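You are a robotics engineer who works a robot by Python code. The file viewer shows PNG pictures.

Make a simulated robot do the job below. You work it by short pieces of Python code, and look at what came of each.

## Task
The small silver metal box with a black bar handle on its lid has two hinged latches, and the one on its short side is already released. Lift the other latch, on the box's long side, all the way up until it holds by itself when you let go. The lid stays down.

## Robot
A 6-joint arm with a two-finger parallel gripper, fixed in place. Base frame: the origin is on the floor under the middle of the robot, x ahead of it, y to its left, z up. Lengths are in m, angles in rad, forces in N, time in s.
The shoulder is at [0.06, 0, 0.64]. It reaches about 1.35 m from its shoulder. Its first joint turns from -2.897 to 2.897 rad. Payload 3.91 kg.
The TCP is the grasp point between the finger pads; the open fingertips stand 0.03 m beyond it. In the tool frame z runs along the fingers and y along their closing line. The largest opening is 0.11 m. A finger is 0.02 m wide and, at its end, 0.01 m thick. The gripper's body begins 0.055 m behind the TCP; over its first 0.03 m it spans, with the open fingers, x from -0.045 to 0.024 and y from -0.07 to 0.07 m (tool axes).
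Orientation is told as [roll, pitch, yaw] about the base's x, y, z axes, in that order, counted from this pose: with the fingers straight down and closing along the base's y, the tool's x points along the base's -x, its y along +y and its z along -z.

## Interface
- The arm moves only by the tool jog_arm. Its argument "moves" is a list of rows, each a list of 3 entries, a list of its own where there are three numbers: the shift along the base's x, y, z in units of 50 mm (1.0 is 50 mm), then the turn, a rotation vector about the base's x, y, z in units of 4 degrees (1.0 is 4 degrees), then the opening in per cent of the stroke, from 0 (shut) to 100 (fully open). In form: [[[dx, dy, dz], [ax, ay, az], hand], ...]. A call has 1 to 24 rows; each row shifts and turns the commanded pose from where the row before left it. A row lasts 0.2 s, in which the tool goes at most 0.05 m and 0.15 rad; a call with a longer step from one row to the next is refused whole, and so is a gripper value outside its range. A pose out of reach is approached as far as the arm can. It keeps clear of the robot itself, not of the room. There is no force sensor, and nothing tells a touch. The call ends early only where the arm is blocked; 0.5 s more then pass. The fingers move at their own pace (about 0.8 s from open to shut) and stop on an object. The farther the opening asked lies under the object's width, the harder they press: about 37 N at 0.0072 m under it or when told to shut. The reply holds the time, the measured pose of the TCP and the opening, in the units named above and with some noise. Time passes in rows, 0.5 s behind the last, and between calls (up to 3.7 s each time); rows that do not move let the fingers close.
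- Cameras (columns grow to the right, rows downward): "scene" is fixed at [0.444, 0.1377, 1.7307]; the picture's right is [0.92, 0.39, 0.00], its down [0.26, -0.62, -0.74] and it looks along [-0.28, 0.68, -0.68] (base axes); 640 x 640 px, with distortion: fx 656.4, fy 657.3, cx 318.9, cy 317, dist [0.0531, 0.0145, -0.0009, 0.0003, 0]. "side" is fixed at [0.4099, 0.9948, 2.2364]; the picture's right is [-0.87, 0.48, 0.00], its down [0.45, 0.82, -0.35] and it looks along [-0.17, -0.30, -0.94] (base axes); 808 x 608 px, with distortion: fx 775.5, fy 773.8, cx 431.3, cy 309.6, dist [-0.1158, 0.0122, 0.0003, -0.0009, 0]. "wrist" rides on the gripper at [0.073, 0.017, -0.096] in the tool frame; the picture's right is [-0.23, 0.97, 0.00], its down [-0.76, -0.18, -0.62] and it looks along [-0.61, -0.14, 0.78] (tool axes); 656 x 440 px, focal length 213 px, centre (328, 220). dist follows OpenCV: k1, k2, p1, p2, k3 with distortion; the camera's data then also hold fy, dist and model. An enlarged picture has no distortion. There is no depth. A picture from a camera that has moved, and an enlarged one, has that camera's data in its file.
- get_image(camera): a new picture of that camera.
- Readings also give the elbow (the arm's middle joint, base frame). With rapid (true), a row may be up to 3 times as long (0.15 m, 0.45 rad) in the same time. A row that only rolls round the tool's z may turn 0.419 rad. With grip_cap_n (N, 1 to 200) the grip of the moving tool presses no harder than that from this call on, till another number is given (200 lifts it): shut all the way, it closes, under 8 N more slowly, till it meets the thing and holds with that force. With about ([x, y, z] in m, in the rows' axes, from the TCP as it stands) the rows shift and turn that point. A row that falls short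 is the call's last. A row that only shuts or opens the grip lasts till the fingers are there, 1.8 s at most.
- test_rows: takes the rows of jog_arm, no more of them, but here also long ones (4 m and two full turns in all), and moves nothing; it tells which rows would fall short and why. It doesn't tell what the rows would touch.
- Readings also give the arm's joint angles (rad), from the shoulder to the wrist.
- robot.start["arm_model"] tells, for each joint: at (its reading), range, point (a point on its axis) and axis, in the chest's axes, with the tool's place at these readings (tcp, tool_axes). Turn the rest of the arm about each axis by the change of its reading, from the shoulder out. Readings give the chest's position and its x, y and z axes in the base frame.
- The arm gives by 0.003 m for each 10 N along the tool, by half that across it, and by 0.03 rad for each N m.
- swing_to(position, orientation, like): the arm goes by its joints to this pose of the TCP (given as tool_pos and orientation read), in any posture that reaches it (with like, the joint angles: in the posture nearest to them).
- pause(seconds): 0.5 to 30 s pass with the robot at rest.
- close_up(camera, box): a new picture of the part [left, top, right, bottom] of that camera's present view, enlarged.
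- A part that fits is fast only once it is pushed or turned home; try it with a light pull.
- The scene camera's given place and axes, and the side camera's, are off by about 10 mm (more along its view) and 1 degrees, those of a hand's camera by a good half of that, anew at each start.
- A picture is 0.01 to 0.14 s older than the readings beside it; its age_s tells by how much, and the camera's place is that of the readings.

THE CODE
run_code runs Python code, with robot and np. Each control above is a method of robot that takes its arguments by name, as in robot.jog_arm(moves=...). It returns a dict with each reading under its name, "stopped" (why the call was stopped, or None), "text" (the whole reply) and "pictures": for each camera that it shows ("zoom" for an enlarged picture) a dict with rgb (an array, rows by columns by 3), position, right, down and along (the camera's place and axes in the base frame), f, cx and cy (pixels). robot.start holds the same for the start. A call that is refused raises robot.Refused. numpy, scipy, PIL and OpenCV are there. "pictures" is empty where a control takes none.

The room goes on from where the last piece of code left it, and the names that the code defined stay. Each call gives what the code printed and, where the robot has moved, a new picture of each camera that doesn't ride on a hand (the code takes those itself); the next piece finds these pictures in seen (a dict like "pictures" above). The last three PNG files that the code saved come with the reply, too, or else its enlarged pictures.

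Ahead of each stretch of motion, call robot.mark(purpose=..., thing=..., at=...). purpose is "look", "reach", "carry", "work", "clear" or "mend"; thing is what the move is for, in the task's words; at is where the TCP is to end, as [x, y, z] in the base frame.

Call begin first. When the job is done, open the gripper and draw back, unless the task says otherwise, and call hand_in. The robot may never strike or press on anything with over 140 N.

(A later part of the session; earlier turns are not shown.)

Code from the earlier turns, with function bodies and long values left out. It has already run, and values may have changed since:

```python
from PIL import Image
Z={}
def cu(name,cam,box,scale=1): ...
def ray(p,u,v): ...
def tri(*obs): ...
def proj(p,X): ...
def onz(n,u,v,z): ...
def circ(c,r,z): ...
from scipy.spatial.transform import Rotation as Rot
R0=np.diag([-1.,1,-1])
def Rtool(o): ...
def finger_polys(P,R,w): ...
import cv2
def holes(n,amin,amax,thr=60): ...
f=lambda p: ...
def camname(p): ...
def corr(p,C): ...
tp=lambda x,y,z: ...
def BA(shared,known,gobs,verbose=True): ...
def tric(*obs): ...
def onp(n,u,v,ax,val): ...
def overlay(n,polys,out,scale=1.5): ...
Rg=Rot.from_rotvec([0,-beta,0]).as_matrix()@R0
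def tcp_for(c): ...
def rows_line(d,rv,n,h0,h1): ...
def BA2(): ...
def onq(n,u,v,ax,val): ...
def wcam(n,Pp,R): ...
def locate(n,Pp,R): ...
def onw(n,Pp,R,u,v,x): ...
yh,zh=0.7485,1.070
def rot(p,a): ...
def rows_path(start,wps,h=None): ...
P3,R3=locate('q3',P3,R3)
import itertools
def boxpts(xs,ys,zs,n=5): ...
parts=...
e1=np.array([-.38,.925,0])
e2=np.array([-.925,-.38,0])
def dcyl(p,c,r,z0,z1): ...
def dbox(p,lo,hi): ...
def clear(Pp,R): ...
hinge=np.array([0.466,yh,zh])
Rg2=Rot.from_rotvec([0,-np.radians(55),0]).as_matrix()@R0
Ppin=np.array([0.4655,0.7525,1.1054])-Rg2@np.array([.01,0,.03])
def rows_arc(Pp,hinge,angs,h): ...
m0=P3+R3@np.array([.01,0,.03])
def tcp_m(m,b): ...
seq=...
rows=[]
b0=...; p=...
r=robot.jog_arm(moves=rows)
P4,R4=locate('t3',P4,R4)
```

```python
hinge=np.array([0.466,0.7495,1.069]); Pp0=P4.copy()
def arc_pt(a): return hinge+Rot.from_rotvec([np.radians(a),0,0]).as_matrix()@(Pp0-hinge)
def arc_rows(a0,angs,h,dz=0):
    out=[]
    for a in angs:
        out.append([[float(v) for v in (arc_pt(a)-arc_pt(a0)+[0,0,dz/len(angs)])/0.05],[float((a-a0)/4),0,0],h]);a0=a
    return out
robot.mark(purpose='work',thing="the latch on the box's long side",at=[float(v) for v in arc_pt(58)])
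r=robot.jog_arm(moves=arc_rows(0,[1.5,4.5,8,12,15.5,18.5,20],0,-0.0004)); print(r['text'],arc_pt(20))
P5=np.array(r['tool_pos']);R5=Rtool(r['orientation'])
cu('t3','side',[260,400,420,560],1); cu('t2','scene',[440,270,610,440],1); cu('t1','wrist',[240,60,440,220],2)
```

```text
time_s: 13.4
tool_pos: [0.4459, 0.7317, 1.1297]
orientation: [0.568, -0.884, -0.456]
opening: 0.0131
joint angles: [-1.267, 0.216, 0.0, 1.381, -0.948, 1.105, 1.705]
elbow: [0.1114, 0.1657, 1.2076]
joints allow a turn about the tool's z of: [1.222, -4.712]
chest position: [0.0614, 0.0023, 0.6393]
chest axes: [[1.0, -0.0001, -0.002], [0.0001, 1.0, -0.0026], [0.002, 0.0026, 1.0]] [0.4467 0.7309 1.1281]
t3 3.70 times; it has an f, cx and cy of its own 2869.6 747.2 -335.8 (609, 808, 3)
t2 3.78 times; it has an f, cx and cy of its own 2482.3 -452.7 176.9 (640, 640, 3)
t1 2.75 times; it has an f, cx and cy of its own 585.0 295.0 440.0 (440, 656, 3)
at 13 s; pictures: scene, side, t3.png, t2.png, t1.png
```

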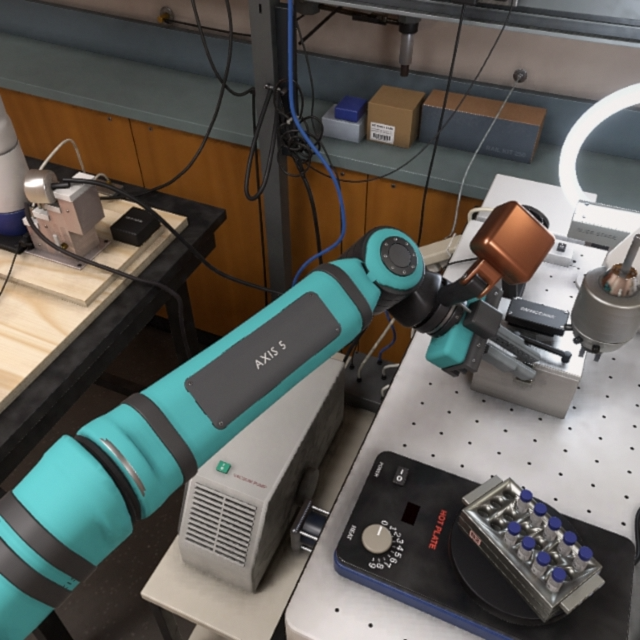

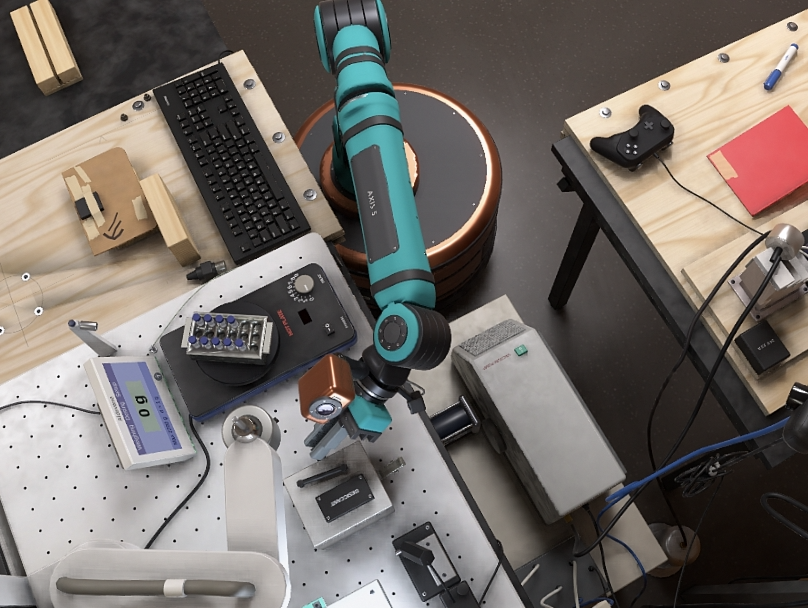

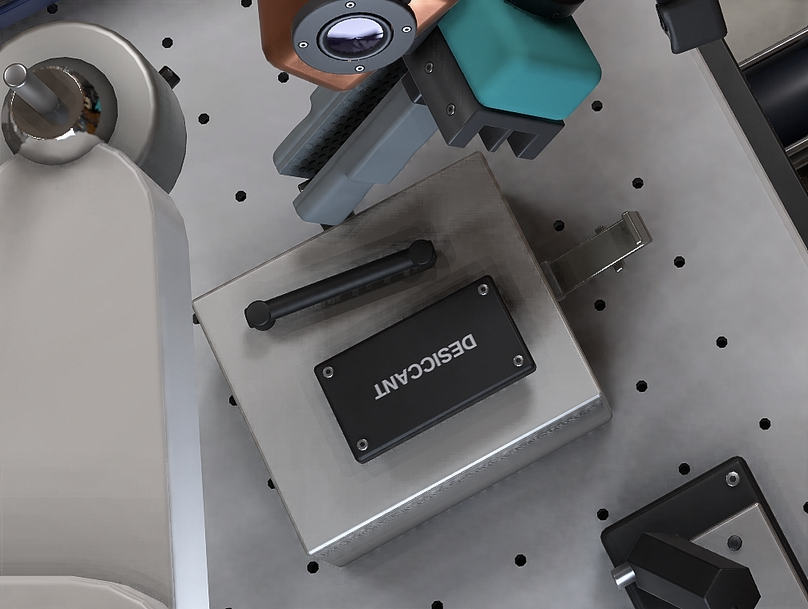

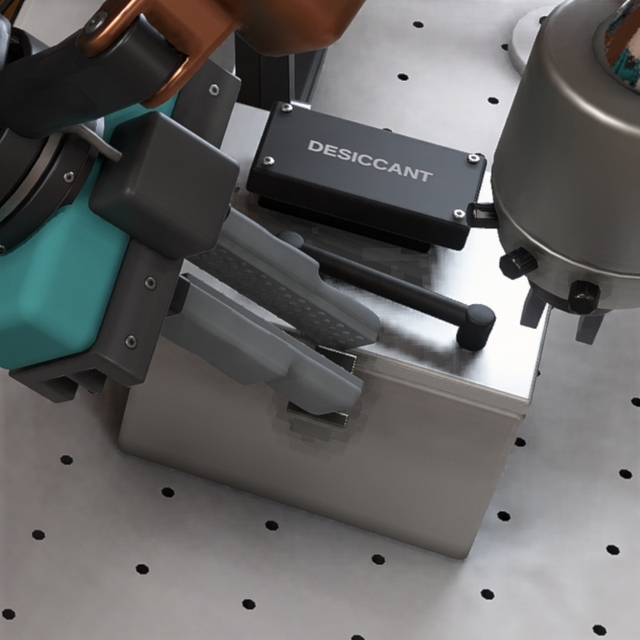

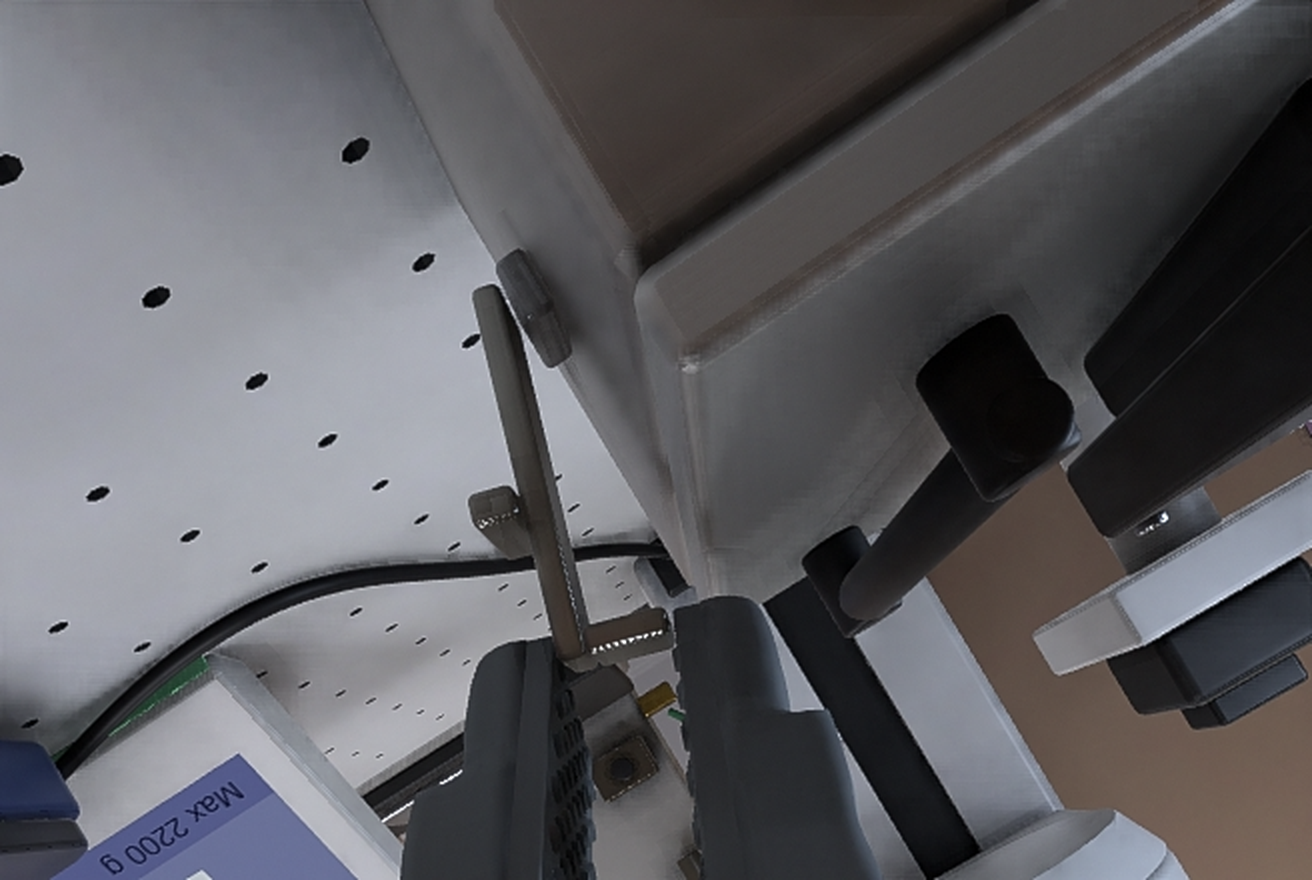

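```python
def latch_angle(n,Pp,R,bot,top,sc=2):
    b=onw(n,Pp,R,bot[0]/sc,bot[1]/sc,.459);t=onw(n,Pp,R,top[0]/sc,top[1]/sc,.459)
    return b,t,np.degrees(np.arctan2(b[1]-t[1],t[2]-b[2]))
cu('t4','wrist',[130,0,360,150],1)
P5,R5=locate('t4',P5,R5); print(np.degrees(Rot.from_matrix(R5@R4.T).as_rotvec()),P5-arc_pt(20))
print(latch_angle('t1',P5,R5,(472,296),(556,655)))
for k,(u,v,xx) in {'hook bottom inner':(664,606,.459),'hook top inner':(669,634,.459),'pad corner':(675,609,.4656),'lid FL':(690,366,.4039)}.items(): print(k,onw('t1',P5,R5,u/2,v/2,xx))
cu('t5','wrist',[300,130,370,200],2)
```

```text
t4 2.85 times; it has an f, cx and cy of its own 606.7 564.7 627.5 (440, 656, 3)
9 holes [ 0.0003  0.     -0.0011  0.0014  0.001   0.0007] 0.18371212767334855
[20.3017 -0.316   0.4367] [-0.0005  0.0008  0.0006]
(array([0.459 , 0.7457, 1.0661]), array([0.459 , 0.7329, 1.1058]), np.float64(17.88630177639398))
hook bottom inner [0.459  0.7463 1.1077]
hook top inner [0.459  0.7452 1.1107]
pad corner [0.4656 0.7474 1.1076]
lid FL [0.4039 0.7546 1.1043]
t5 6.29 times; it has an f, cx and cy of its own 1337.1 284.0 565.7 (440, 656, 3)
at 13 s; pictures: t4.png, t5.png
```

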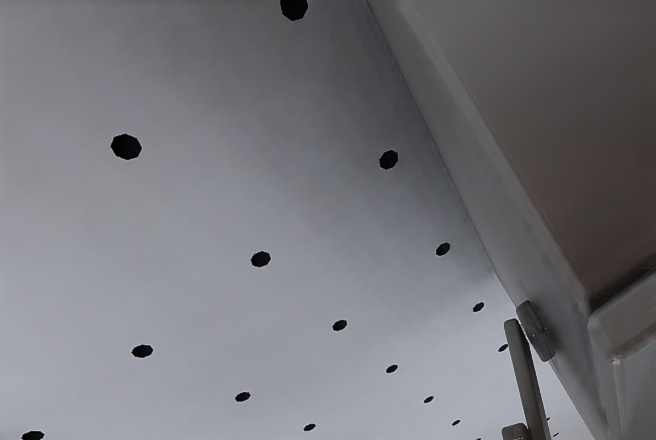

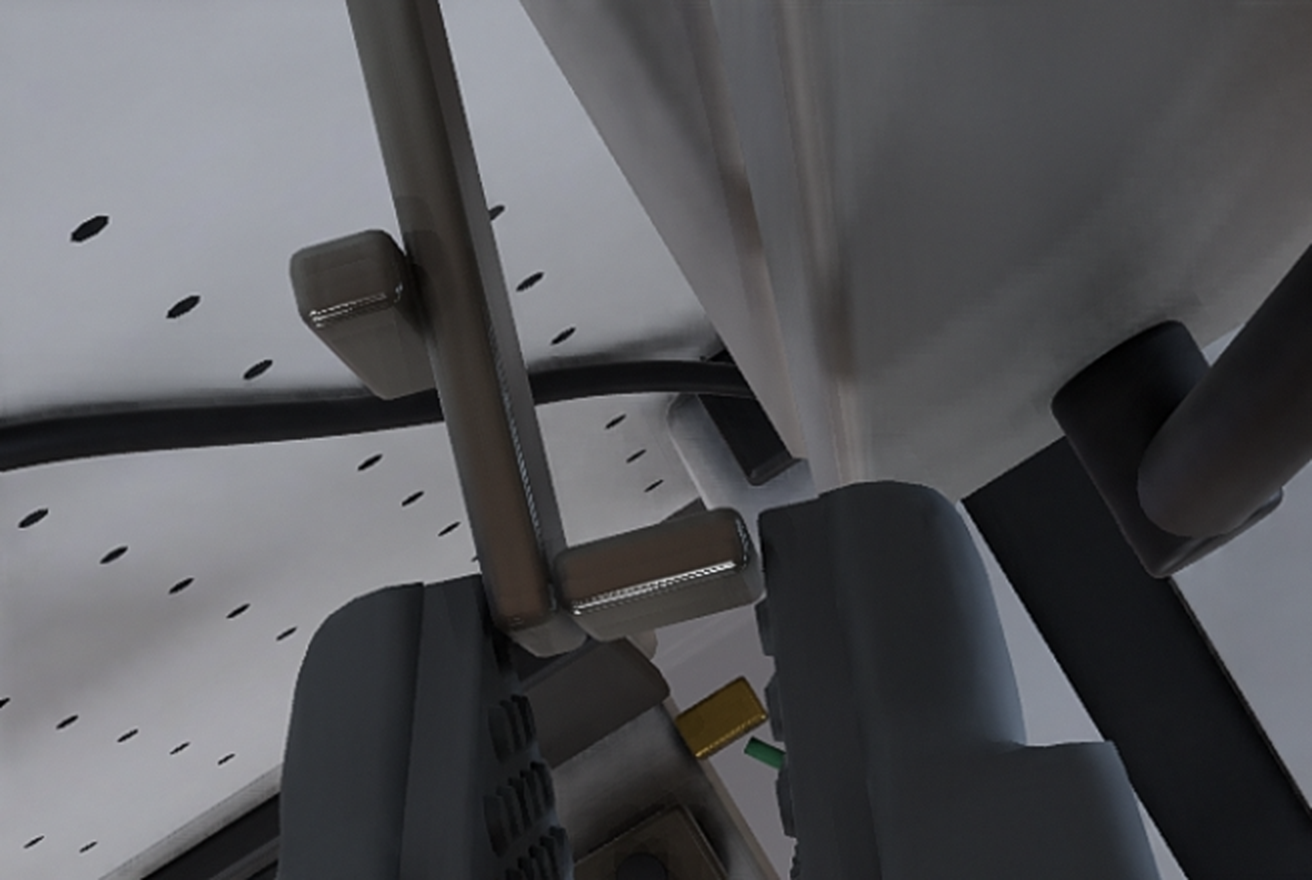

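```python
Pc=arc_pt(20)+[0,0,-0.0004]
hinge=np.array([0.466,0.7488,1.067]); Pp0=hinge+Rot.from_rotvec([np.radians(-20),0,0]).as_matrix()@(Pc-hinge)
robot.mark(purpose='work',thing="the latch on the box's long side",at=[float(v) for v in arc_pt(58)])
r=robot.jog_arm(moves=arc_rows(20,[22,25.5,30,34.5,39,43.5,48,52,55.5,58],0)); print(r['text'],arc_pt(58))
P6=np.array(r['tool_pos']);R6=Rtool(r['orientation'])
cu('t4','wrist',[130,0,360,150],1)
cu('t3','side',[260,360,440,560],1); cu('t2','scene',[420,290,610,480],1); cu('t1','wrist',[240,60,440,220],2)
P6,R6=locate('t4',P6,R6); print(np.degrees(Rot.from_matrix(R6@R4.T).as_rotvec()),P6-arc_pt(58))
```

```text
time_s: 15.9
tool_pos: [0.4472, 0.6977, 1.1049]
orientation: [1.23, -0.447, -0.878]
opening: 0.0131
joint angles: [-1.222, 0.07, 0.0, 1.695, -1.326, 0.67, 2.602]
elbow: [0.088, 0.0834, 1.2292]
joints allow a turn about the tool's z of: [0.349, -5.585]
chest position: [0.0609, 0.002, 0.6403]
chest axes: [[1.0, 0.0, -0.0018], [0.0, 1.0, -0.0022], [0.0018, 0.0022, 1.0]] [0.4467 0.6973 1.1038]
t4 2.85 times; it has an f, cx and cy of its own 606.7 564.7 627.5 (440, 656, 3)
t3 2.97 times; it has an f, cx and cy of its own 2306.4 649.8 -150.4 (609, 808, 3)
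t2 3.38 times; it has an f, cx and cy of its own 2221.4 -337.5 91.0 (640, 640, 3)
t1 2.75 times; it has an f, cx and cy of its own 585.0 295.0 440.0 (440, 656, 3)
1 holes [-0.0006 -0.     -0.0006 -0.      0.0003  0.    ] 0.010890769423639313
[58.4752 -0.0907  0.5386] [-0.0001  0.0004  0.0005]
at 16 s; pictures: scene, side, t3.png, t2.png, t1.png
```

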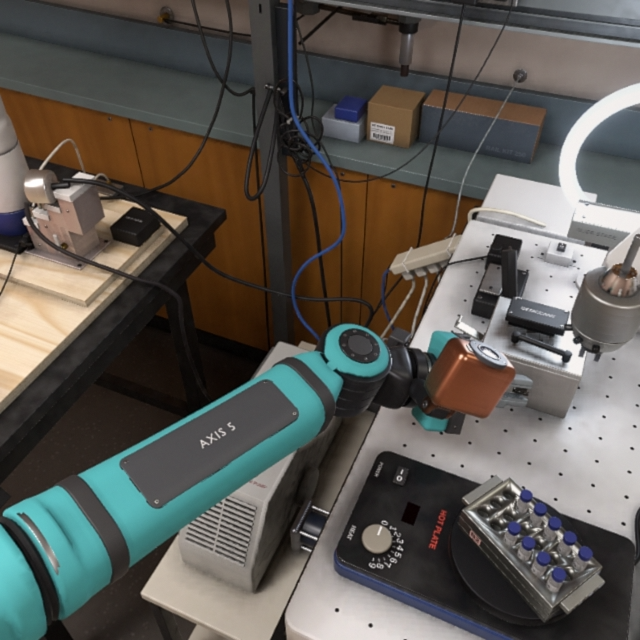

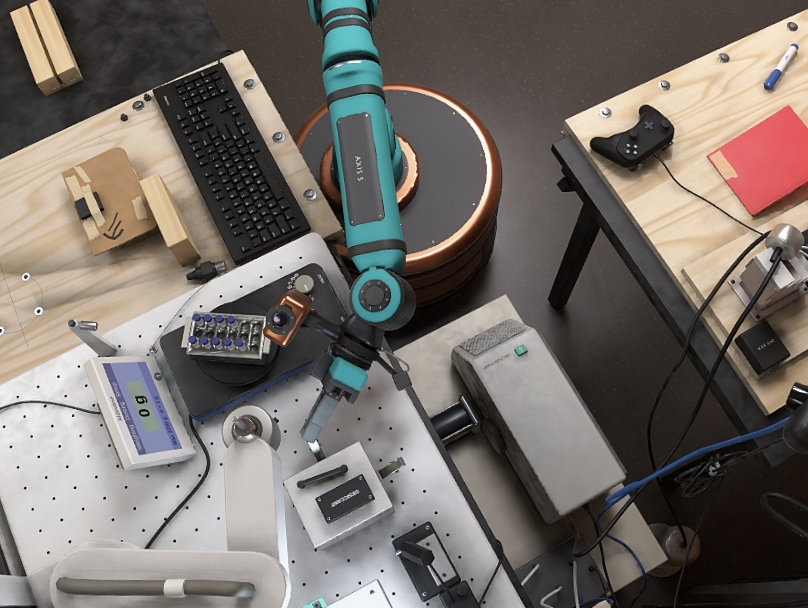

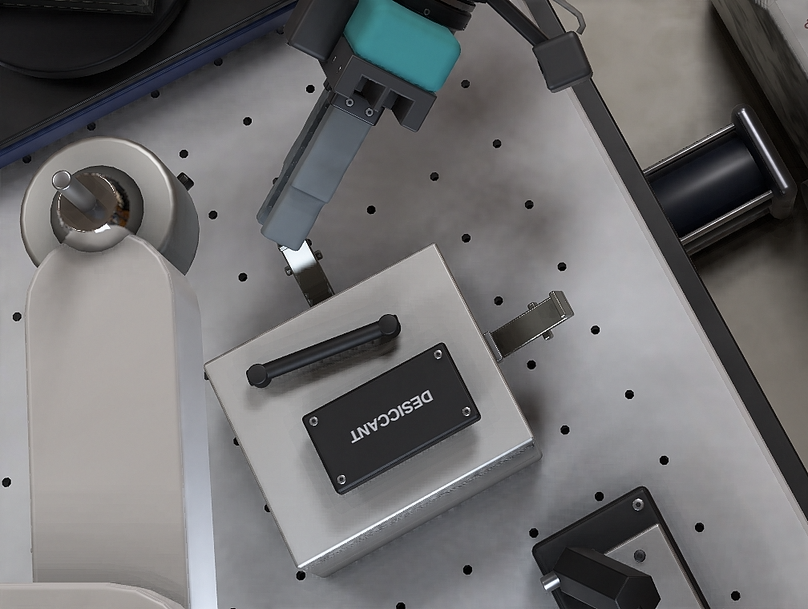

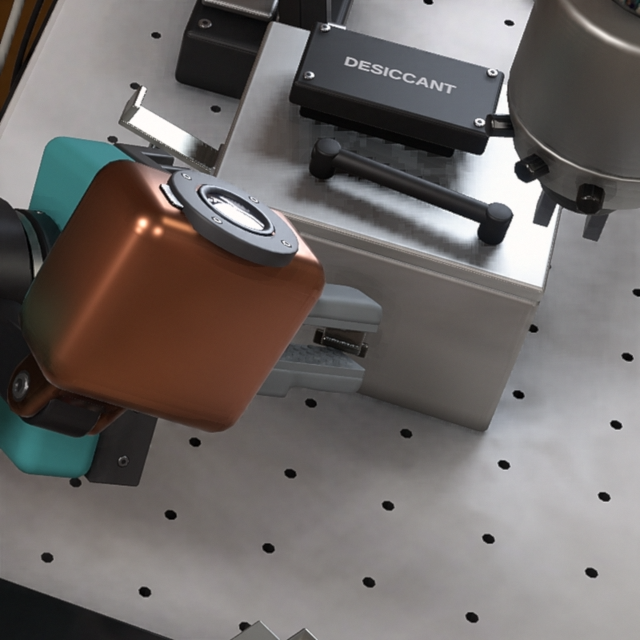

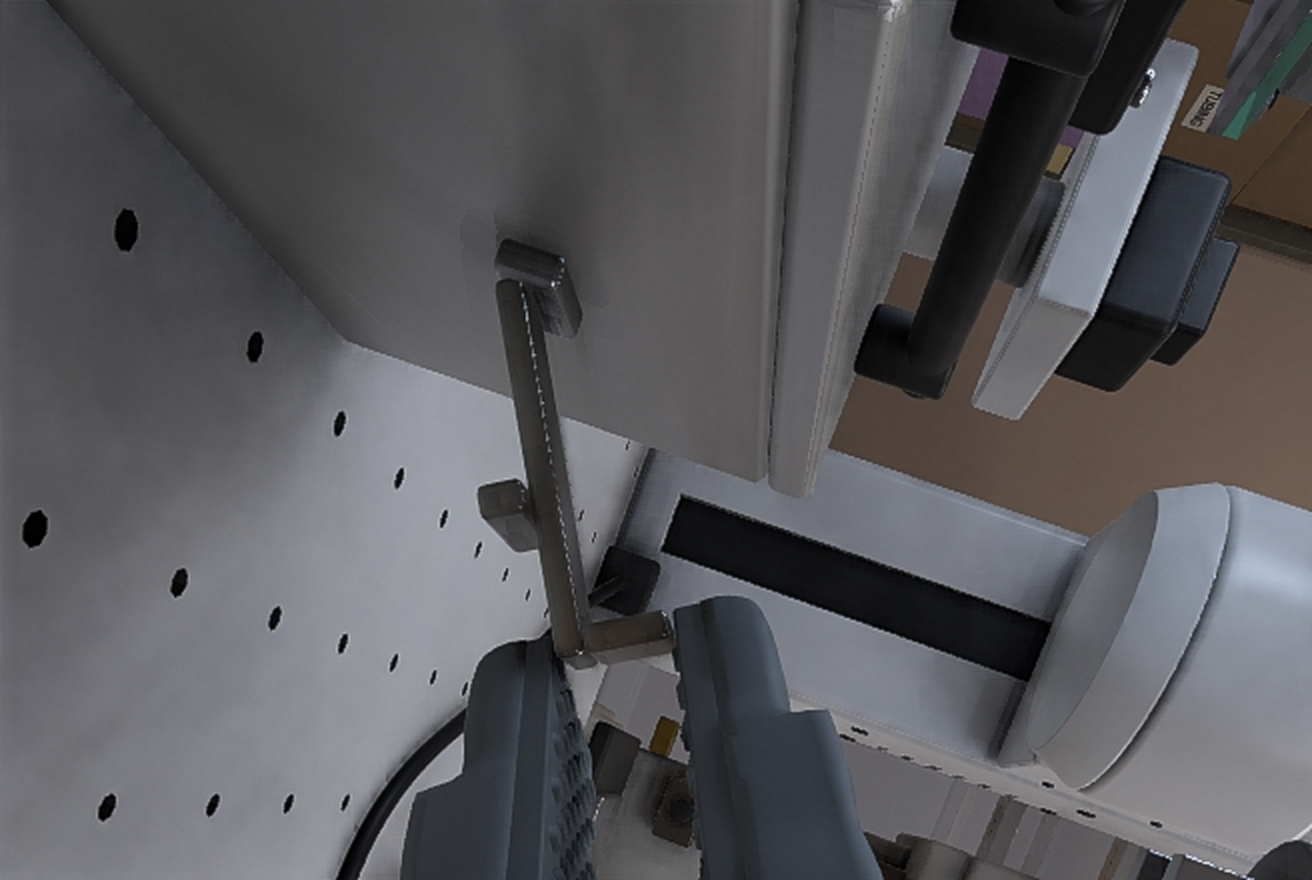

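```python
print(latch_angle('t1',P6,R6,(496,287),(556,655)))
for k,(u,v,xx) in {'hook bottom inner':(666,612,.459),'hook top inner':(670,640,.459),'pad corner':(675,609,.4656),'lid FL':(890,8,.4039),'mount':(530,262,.458)}.items(): print(k,onw('t1',P6,R6,u/2,v/2,xx))
print('open latch',[tric(*o) for o in [(('d',183,183),('e3',547,291)),(('d',158,253),('e3',502,181)),(('d',108,305),('e3',540,176))]])
for u,v in [(106,309),(250,383),(421,492),(120,298),(421,474)]: print(u,v,onp('d',u,v,1,0.8008))
rw=robot.get_image(camera='wrist'); Image.fromarray(rw['pictures']['wrist']['rgb']).resize((1312,880),Image.LANCZOS).save('w.png')
cu('t6','scene',[350,380,500,530],1.5)
```

```text
(array([0.459 , 0.7492, 1.066 ]), array([0.459 , 0.7128, 1.0871]), np.float64(59.97923009874755))
hook bottom inner [0.459  0.7216 1.0973]
hook top inner [0.459  0.7188 1.0988]
pad corner [0.4656 0.7231 1.0974]
lid FL [0.4039 0.7549 1.1036]
mount [0.458  0.7526 1.0691]
open latch [(array([0.3635, 0.8143, 1.0919]), [0.5, 0.5]), (array([0.3631, 0.802 , 1.0914]), [0.2, 0.2]), (array([0.3588, 0.8017, 1.0813]), [0.1, 0.1])]
106 309 [0.3588 0.8008 1.0814]
250 383 [0.377  0.8008 1.0764]
421 492 [0.3991 0.8008 1.067 ]
120 298 [0.3602 0.8008 1.0838]
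421 474 [0.3987 0.8008 1.0699]
t6 4.28 times; it has an f, cx and cy of its own 2812.6 -132.7 -267.9 (640, 640, 3)
at 16 s; pictures: w.png, t6.png
```

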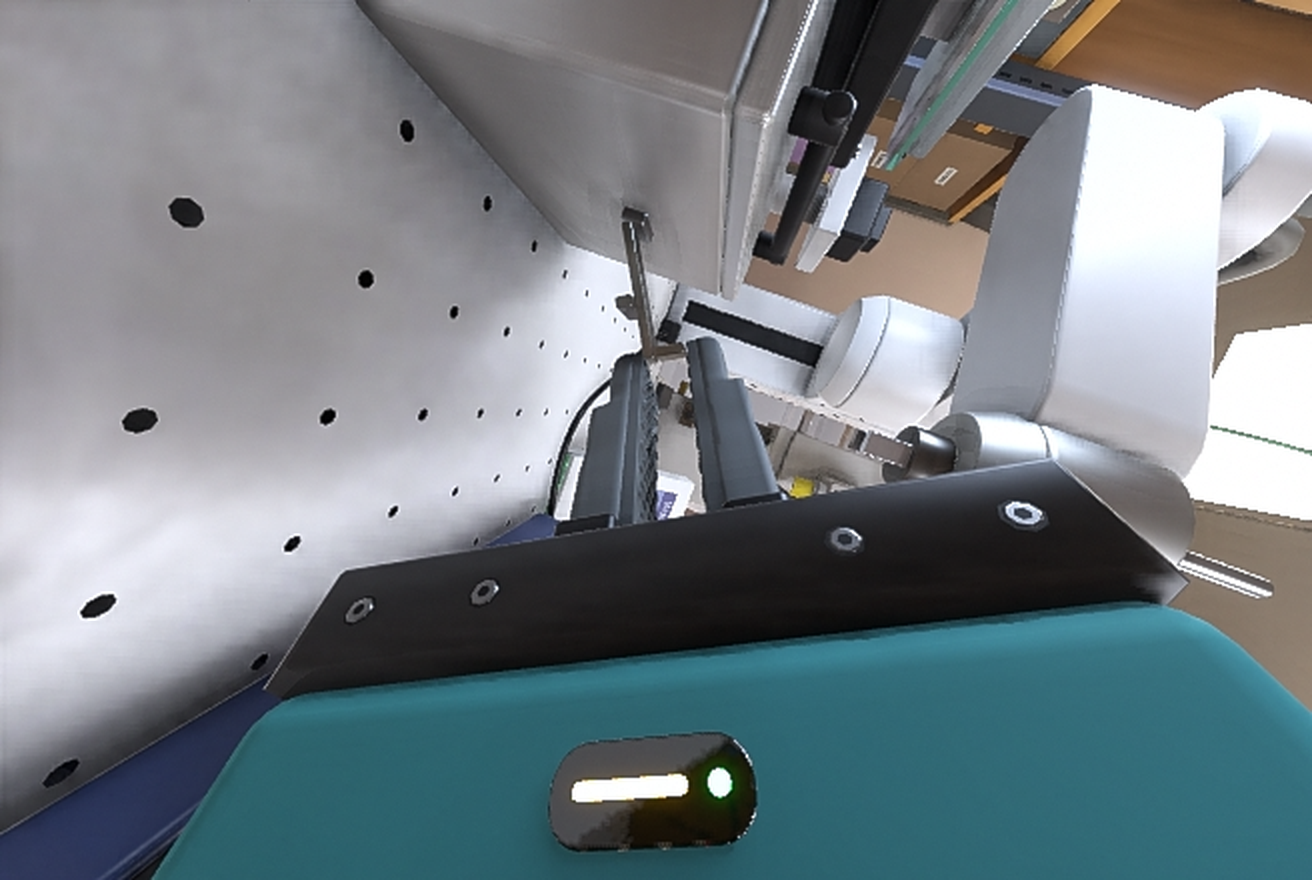

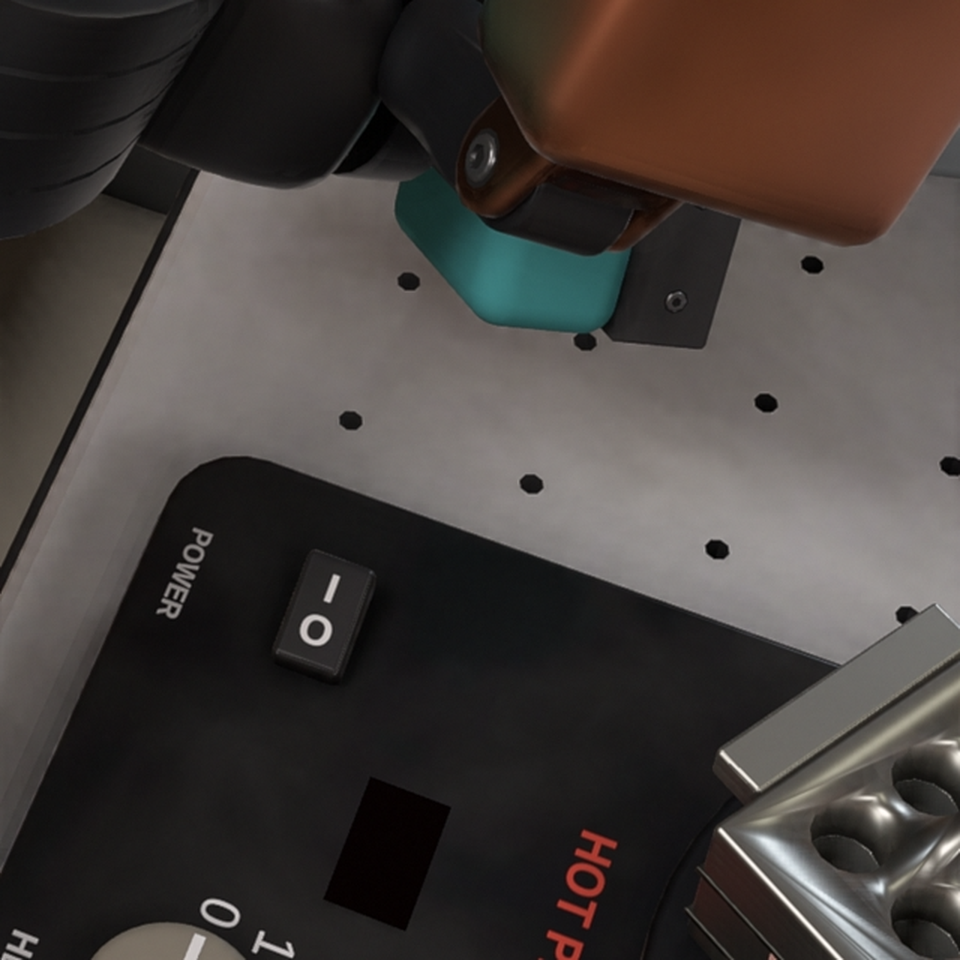

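```python
Rn=Rot.from_rotvec([np.radians(58),0,0]).as_matrix()@Rg2; yt=Rn[:,1]
d=-0.0048*yt; print(clear(P6+d-0.008*yt,Rn))
h2=23/110*100
robot.mark(purpose='work',thing="the latch on the box's long side",at=[float(v) for v in P6+d])
r=robot.jog_arm(moves=[[[float(v) for v in d*k/0.05],[0,0,0],h] for k,h in ((0.3,15/110*100),(0.45,19.5/110*100),(0.25,h2))]); print(r['text'])
P7=np.array(r['tool_pos']);R7=Rtool(r['orientation'])
cu('t4','wrist',[30,40,290,320],1)
cu('t3','side',[280,420,420,510],1); cu('t2','scene',[440,270,610,440],1); cu('t1','wrist',[240,60,440,220],2)
P7,R7=locate('t4',P7,R7); print(P7-P6,d)
```

```text
{'body': ('hot', 12), 'blk': ('rack', 40), 'cam': ('table', 57), 'wrist': ('hot', 33), 'copper': ('rack', 41)}
time_s: 17.1
tool_pos: [0.4472, 0.6953, 1.099]
orientation: [1.224, -0.451, -0.878]
opening: 0.0229
joint angles: [-1.22, 0.066, 0.0, 1.707, -1.332, 0.667, 2.606]
elbow: [0.0879, 0.0804, 1.2271]
joints allow a turn about the tool's z of: [0.349, -5.585]
chest position: [0.0609, 0.0021, 0.6403]
chest axes: [[1.0, 0.0, -0.0019], [0.0, 1.0, -0.0023], [0.0019, 0.0023, 1.0]]
t4 1.57 times; it has an f, cx and cy of its own 334.3 515.4 282.9 (440, 656, 3)
t3 5.70 times; it has an f, cx and cy of its own 4422.0 872.5 -591.0 (609, 808, 3)
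t2 3.78 times; it has an f, cx and cy of its own 2482.3 -452.7 176.9 (640, 640, 3)
t1 2.75 times; it has an f, cx and cy of its own 585.0 295.0 440.0 (440, 656, 3)
6 holes [ 0.0003 -0.0006  0.0001 -0.0008 -0.0012 -0.001 ] 0.19624596358931232
[ 0.0008 -0.003  -0.0052] [-0.     -0.0025 -0.0041]
at 17 s; pictures: scene, side, t3.png, t2.png, t1.png
```

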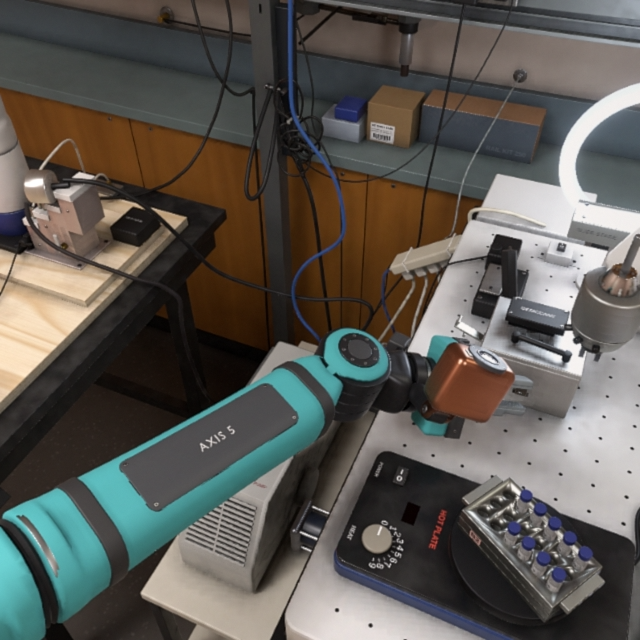

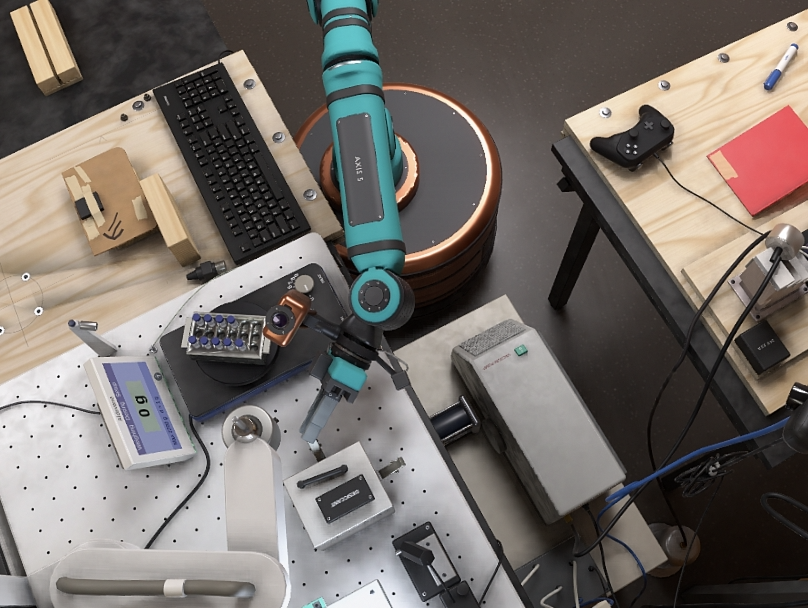

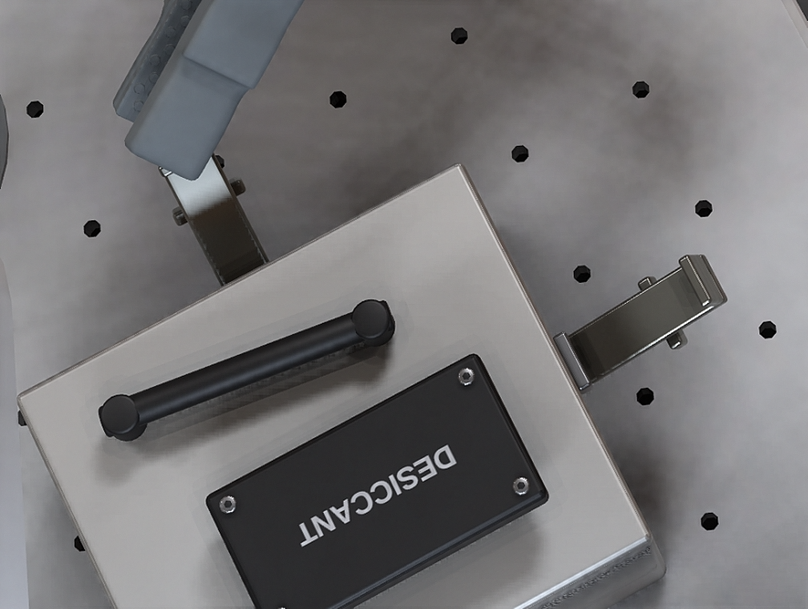

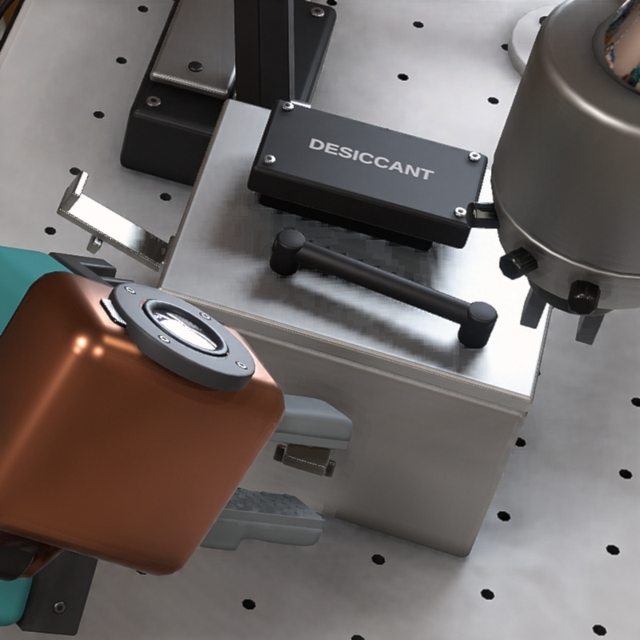

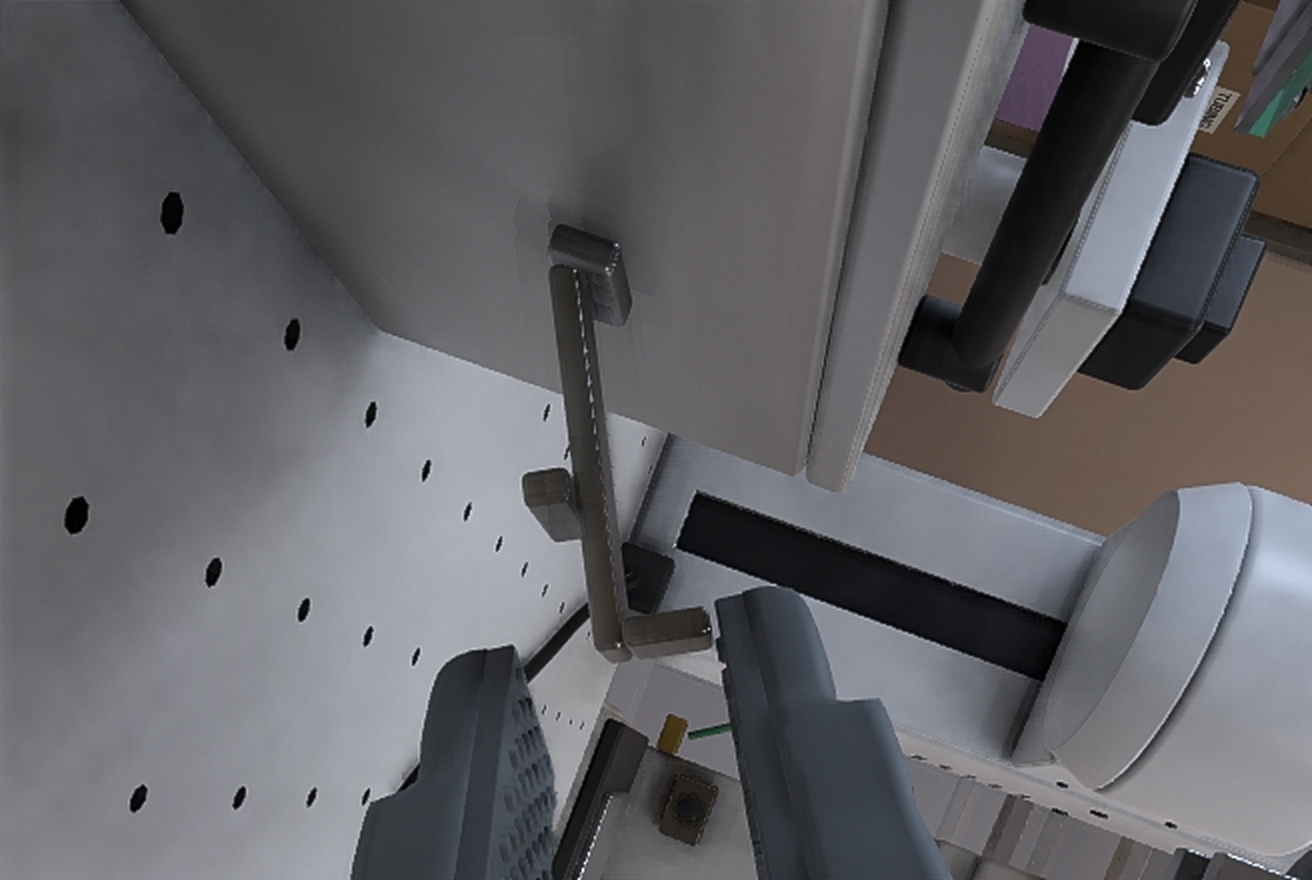

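```python
b,t,a=latch_angle('t1',P7,R7,(549,272),(598,657)); print(b,t,a)
hk=onw('t1',P7,R7,708/2,607/2,.459); print('hook',hk,'pad',onw('t1',P7,R7,716/2,600/2,.4656))
hg=np.array([.459,0.7487,1.0675])
dd=hg+Rot.from_rotvec([np.radians(72.3-a),0,0]).as_matrix()@(hk-hg)-hk; dd[1]+=0.0004; dd[2]-=0.0002; print(dd,clear(P7+dd,Rn))
robot.mark(purpose='work',thing="the latch on the box's long side",at=[float(v) for v in P7+dd])
r=robot.jog_arm(moves=[[[float(v) for v in dd*k/0.05],[0,0,0],h2] for k in (0.18,0.28,0.26,0.18,0.10)]); print(r['text'])
P8=np.array(r['tool_pos']);R8=Rtool(r['orientation'])
cu('t4','wrist',[30,40,290,320],1)
cu('t3','side',[270,420,420,570],1); cu('t2','scene',[440,270,610,440],1); cu('t1','wrist',[240,60,440,220],2)
P8,R8=locate('t4',P8,R8); print(P8-P7,dd)
```

```text
[0.459 0.749 1.066] [0.459  0.7111 1.0866] 61.517375036384784
hook [0.459  0.7206 1.0963] pad [0.4656 0.7225 1.0963]
[ 0.     -0.0045 -0.006 ] {'body': ('hot', 12), 'blk': ('rack', 39), 'cam': ('table', 57), 'wrist': ('hot', 32), 'copper': ('rack', 40)}
time_s: 18.4
tool_pos: [0.4474, 0.6911, 1.0941]
orientation: [1.226, -0.451, -0.878]
opening: 0.0233
joint angles: [-1.218, 0.061, 0.0, 1.721, -1.346, 0.661, 2.623]
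elbow: [0.0904, 0.078, 1.2297]
joints allow a turn about the tool's z of: [0.349, -5.585]
chest position: [0.0609, 0.0021, 0.6403]
chest axes: [[1.0, 0.0001, -0.0018], [-0.0001, 1.0, -0.0024], [0.0018, 0.0024, 1.0]]
t4 1.57 times; it has an f, cx and cy of its own 334.3 515.4 282.9 (440, 656, 3)
t3 3.94 times; it has an f, cx and cy of its own 3052.5 749.1 -436.7 (609, 808, 3)
t2 3.78 times; it has an f, cx and cy of its own 2482.3 -452.7 176.9 (640, 640, 3)
t1 2.75 times; it has an f, cx and cy of its own 585.0 295.0 440.0 (440, 656, 3)
5 holes [-0.0002  0.0004  0.0004 -0.     -0.0011 -0.    ] 0.13927472467510005
[-0.0003 -0.0033 -0.0046] [ 0.     -0.0045 -0.006 ]
at 18 s; pictures: scene, side, t3.png, t2.png, t1.png
```

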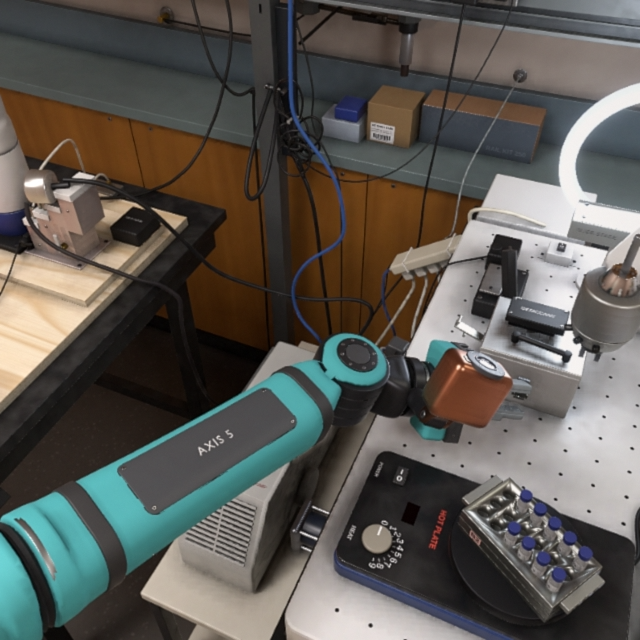

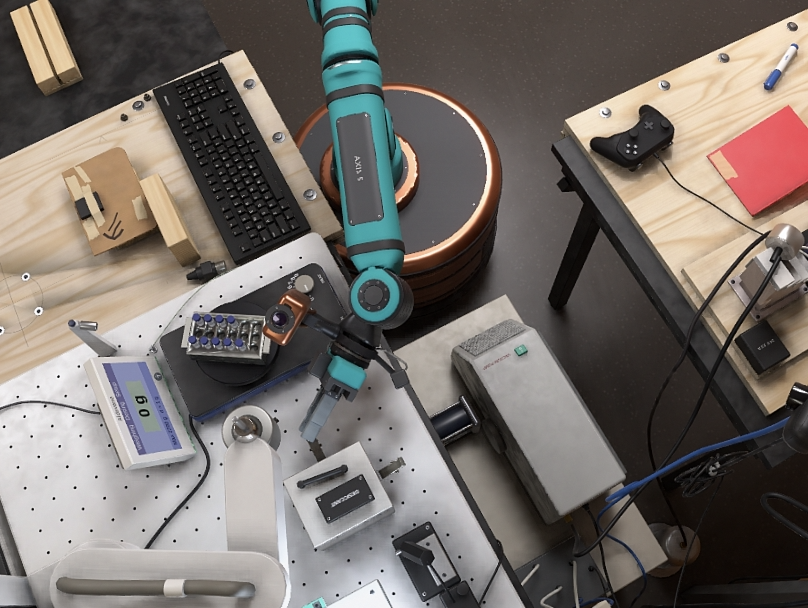

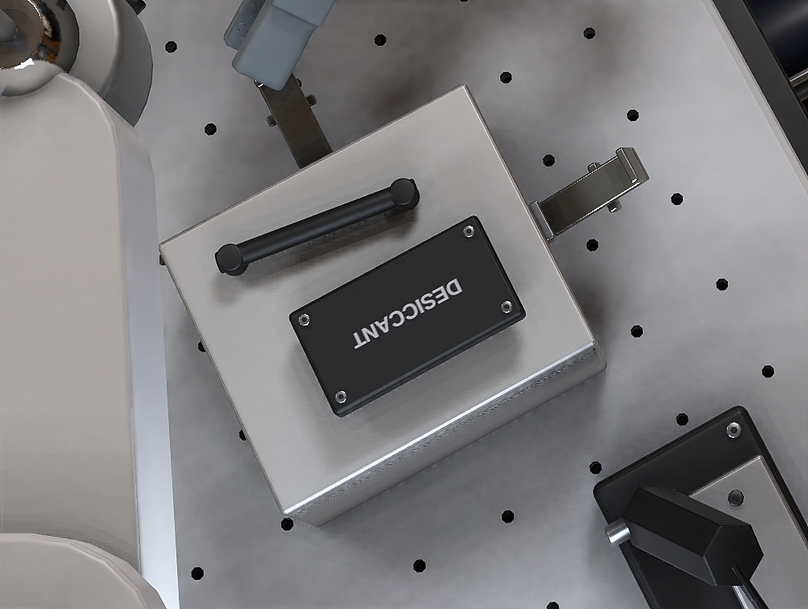

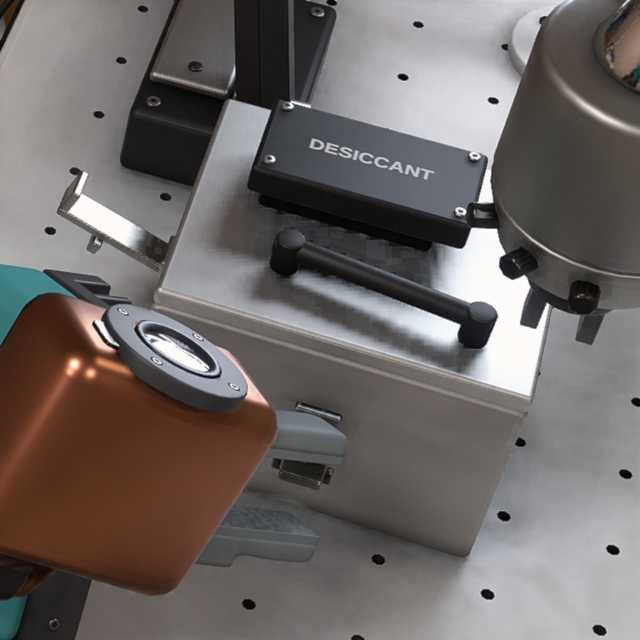

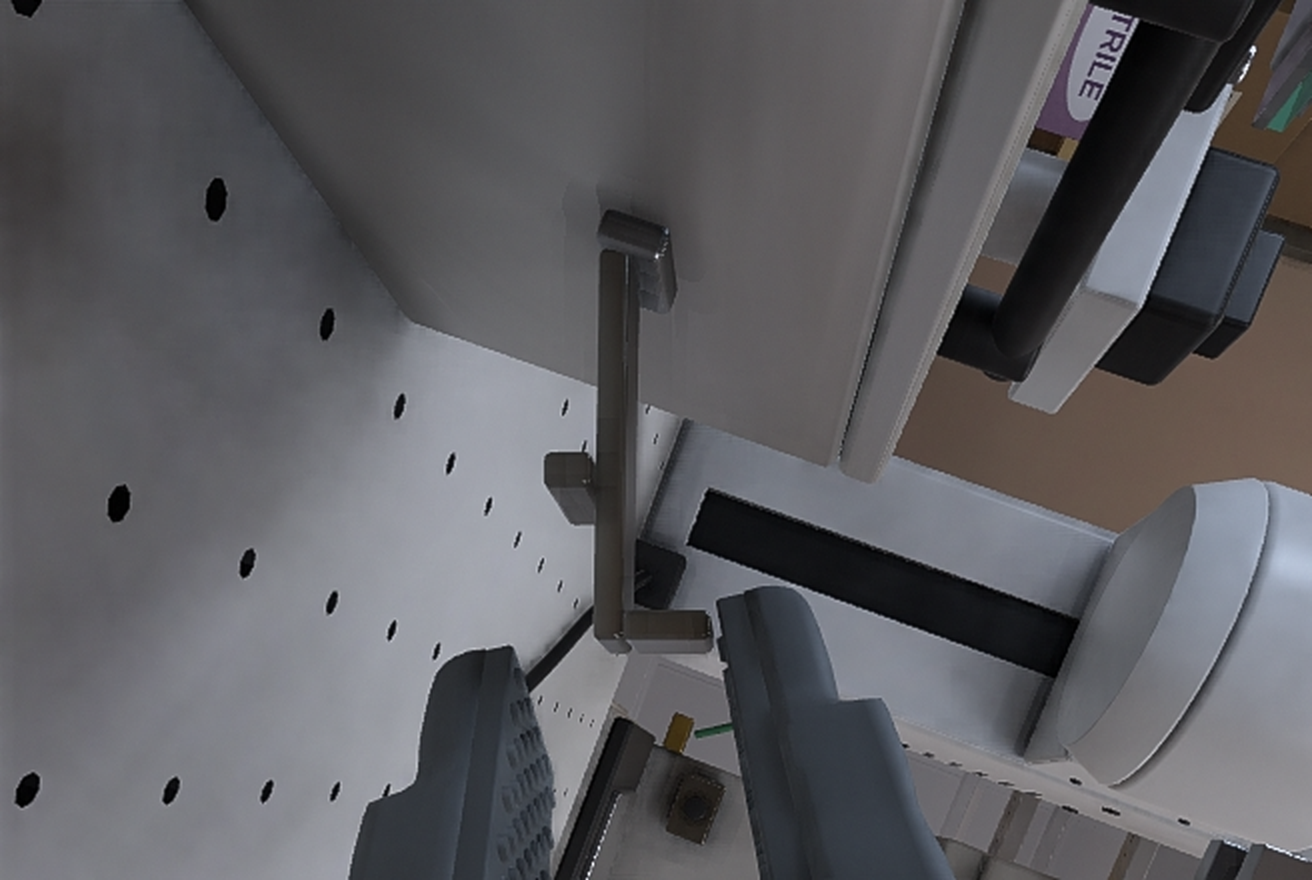

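```python
b,t,a=latch_angle('t1',P8,R8,(599,254),(594,636)); print(b,t,a)
hk=onw('t1',P8,R8,710/2,611/2,.459); print('hook',hk,'pad',onw('t1',P8,R8,717/2,600/2,.4656))
for k,(u,v) in {'scr1':(468,231),'scr2':(506,306)}.items(): pass
a_=cv2.cvtColor(Z['b']['rgb'],cv2.COLOR_RGB2GRAY).astype(np.float32); b_=cv2.cvtColor(Z['t3']['rgb'],cv2.COLOR_RGB2GRAY).astype(np.float32)
print('side shift',cv2.phaseCorrelate(a_[210:420,280:540],b_[210:420,280:540]))
a_=cv2.cvtColor(Z['a']['rgb'],cv2.COLOR_RGB2GRAY).astype(np.float32); b_=cv2.cvtColor(Z['t2']['rgb'],cv2.COLOR_RGB2GRAY).astype(np.float32)
print('scene shift',cv2.phaseCorrelate(a_[100:230,270:480],b_[100:230,270:480]))
print(np.degrees(Rot.from_matrix(R8@R7.T).as_rotvec()))
cu('t5','wrist',[310,90,400,190],2)
```

```text
[0.459  0.7495 1.0661] [0.459  0.7099 1.0807] 69.77173509874899
hook [0.459  0.717  1.0921] pad [0.4656 0.7194 1.0918]
side shift ((0.21859715005214753, 0.4681220362804055), 0.9837125388356066)
scene shift ((0.1252726478785462, 0.18455300606193248), 1.021241501362072)
[ 0.1072 -0.0767  0.1049]
t5 4.40 times; it has an f, cx and cy of its own 936.0 209.2 572.0 (440, 656, 3)
at 18 s; pictures: t5.png
```

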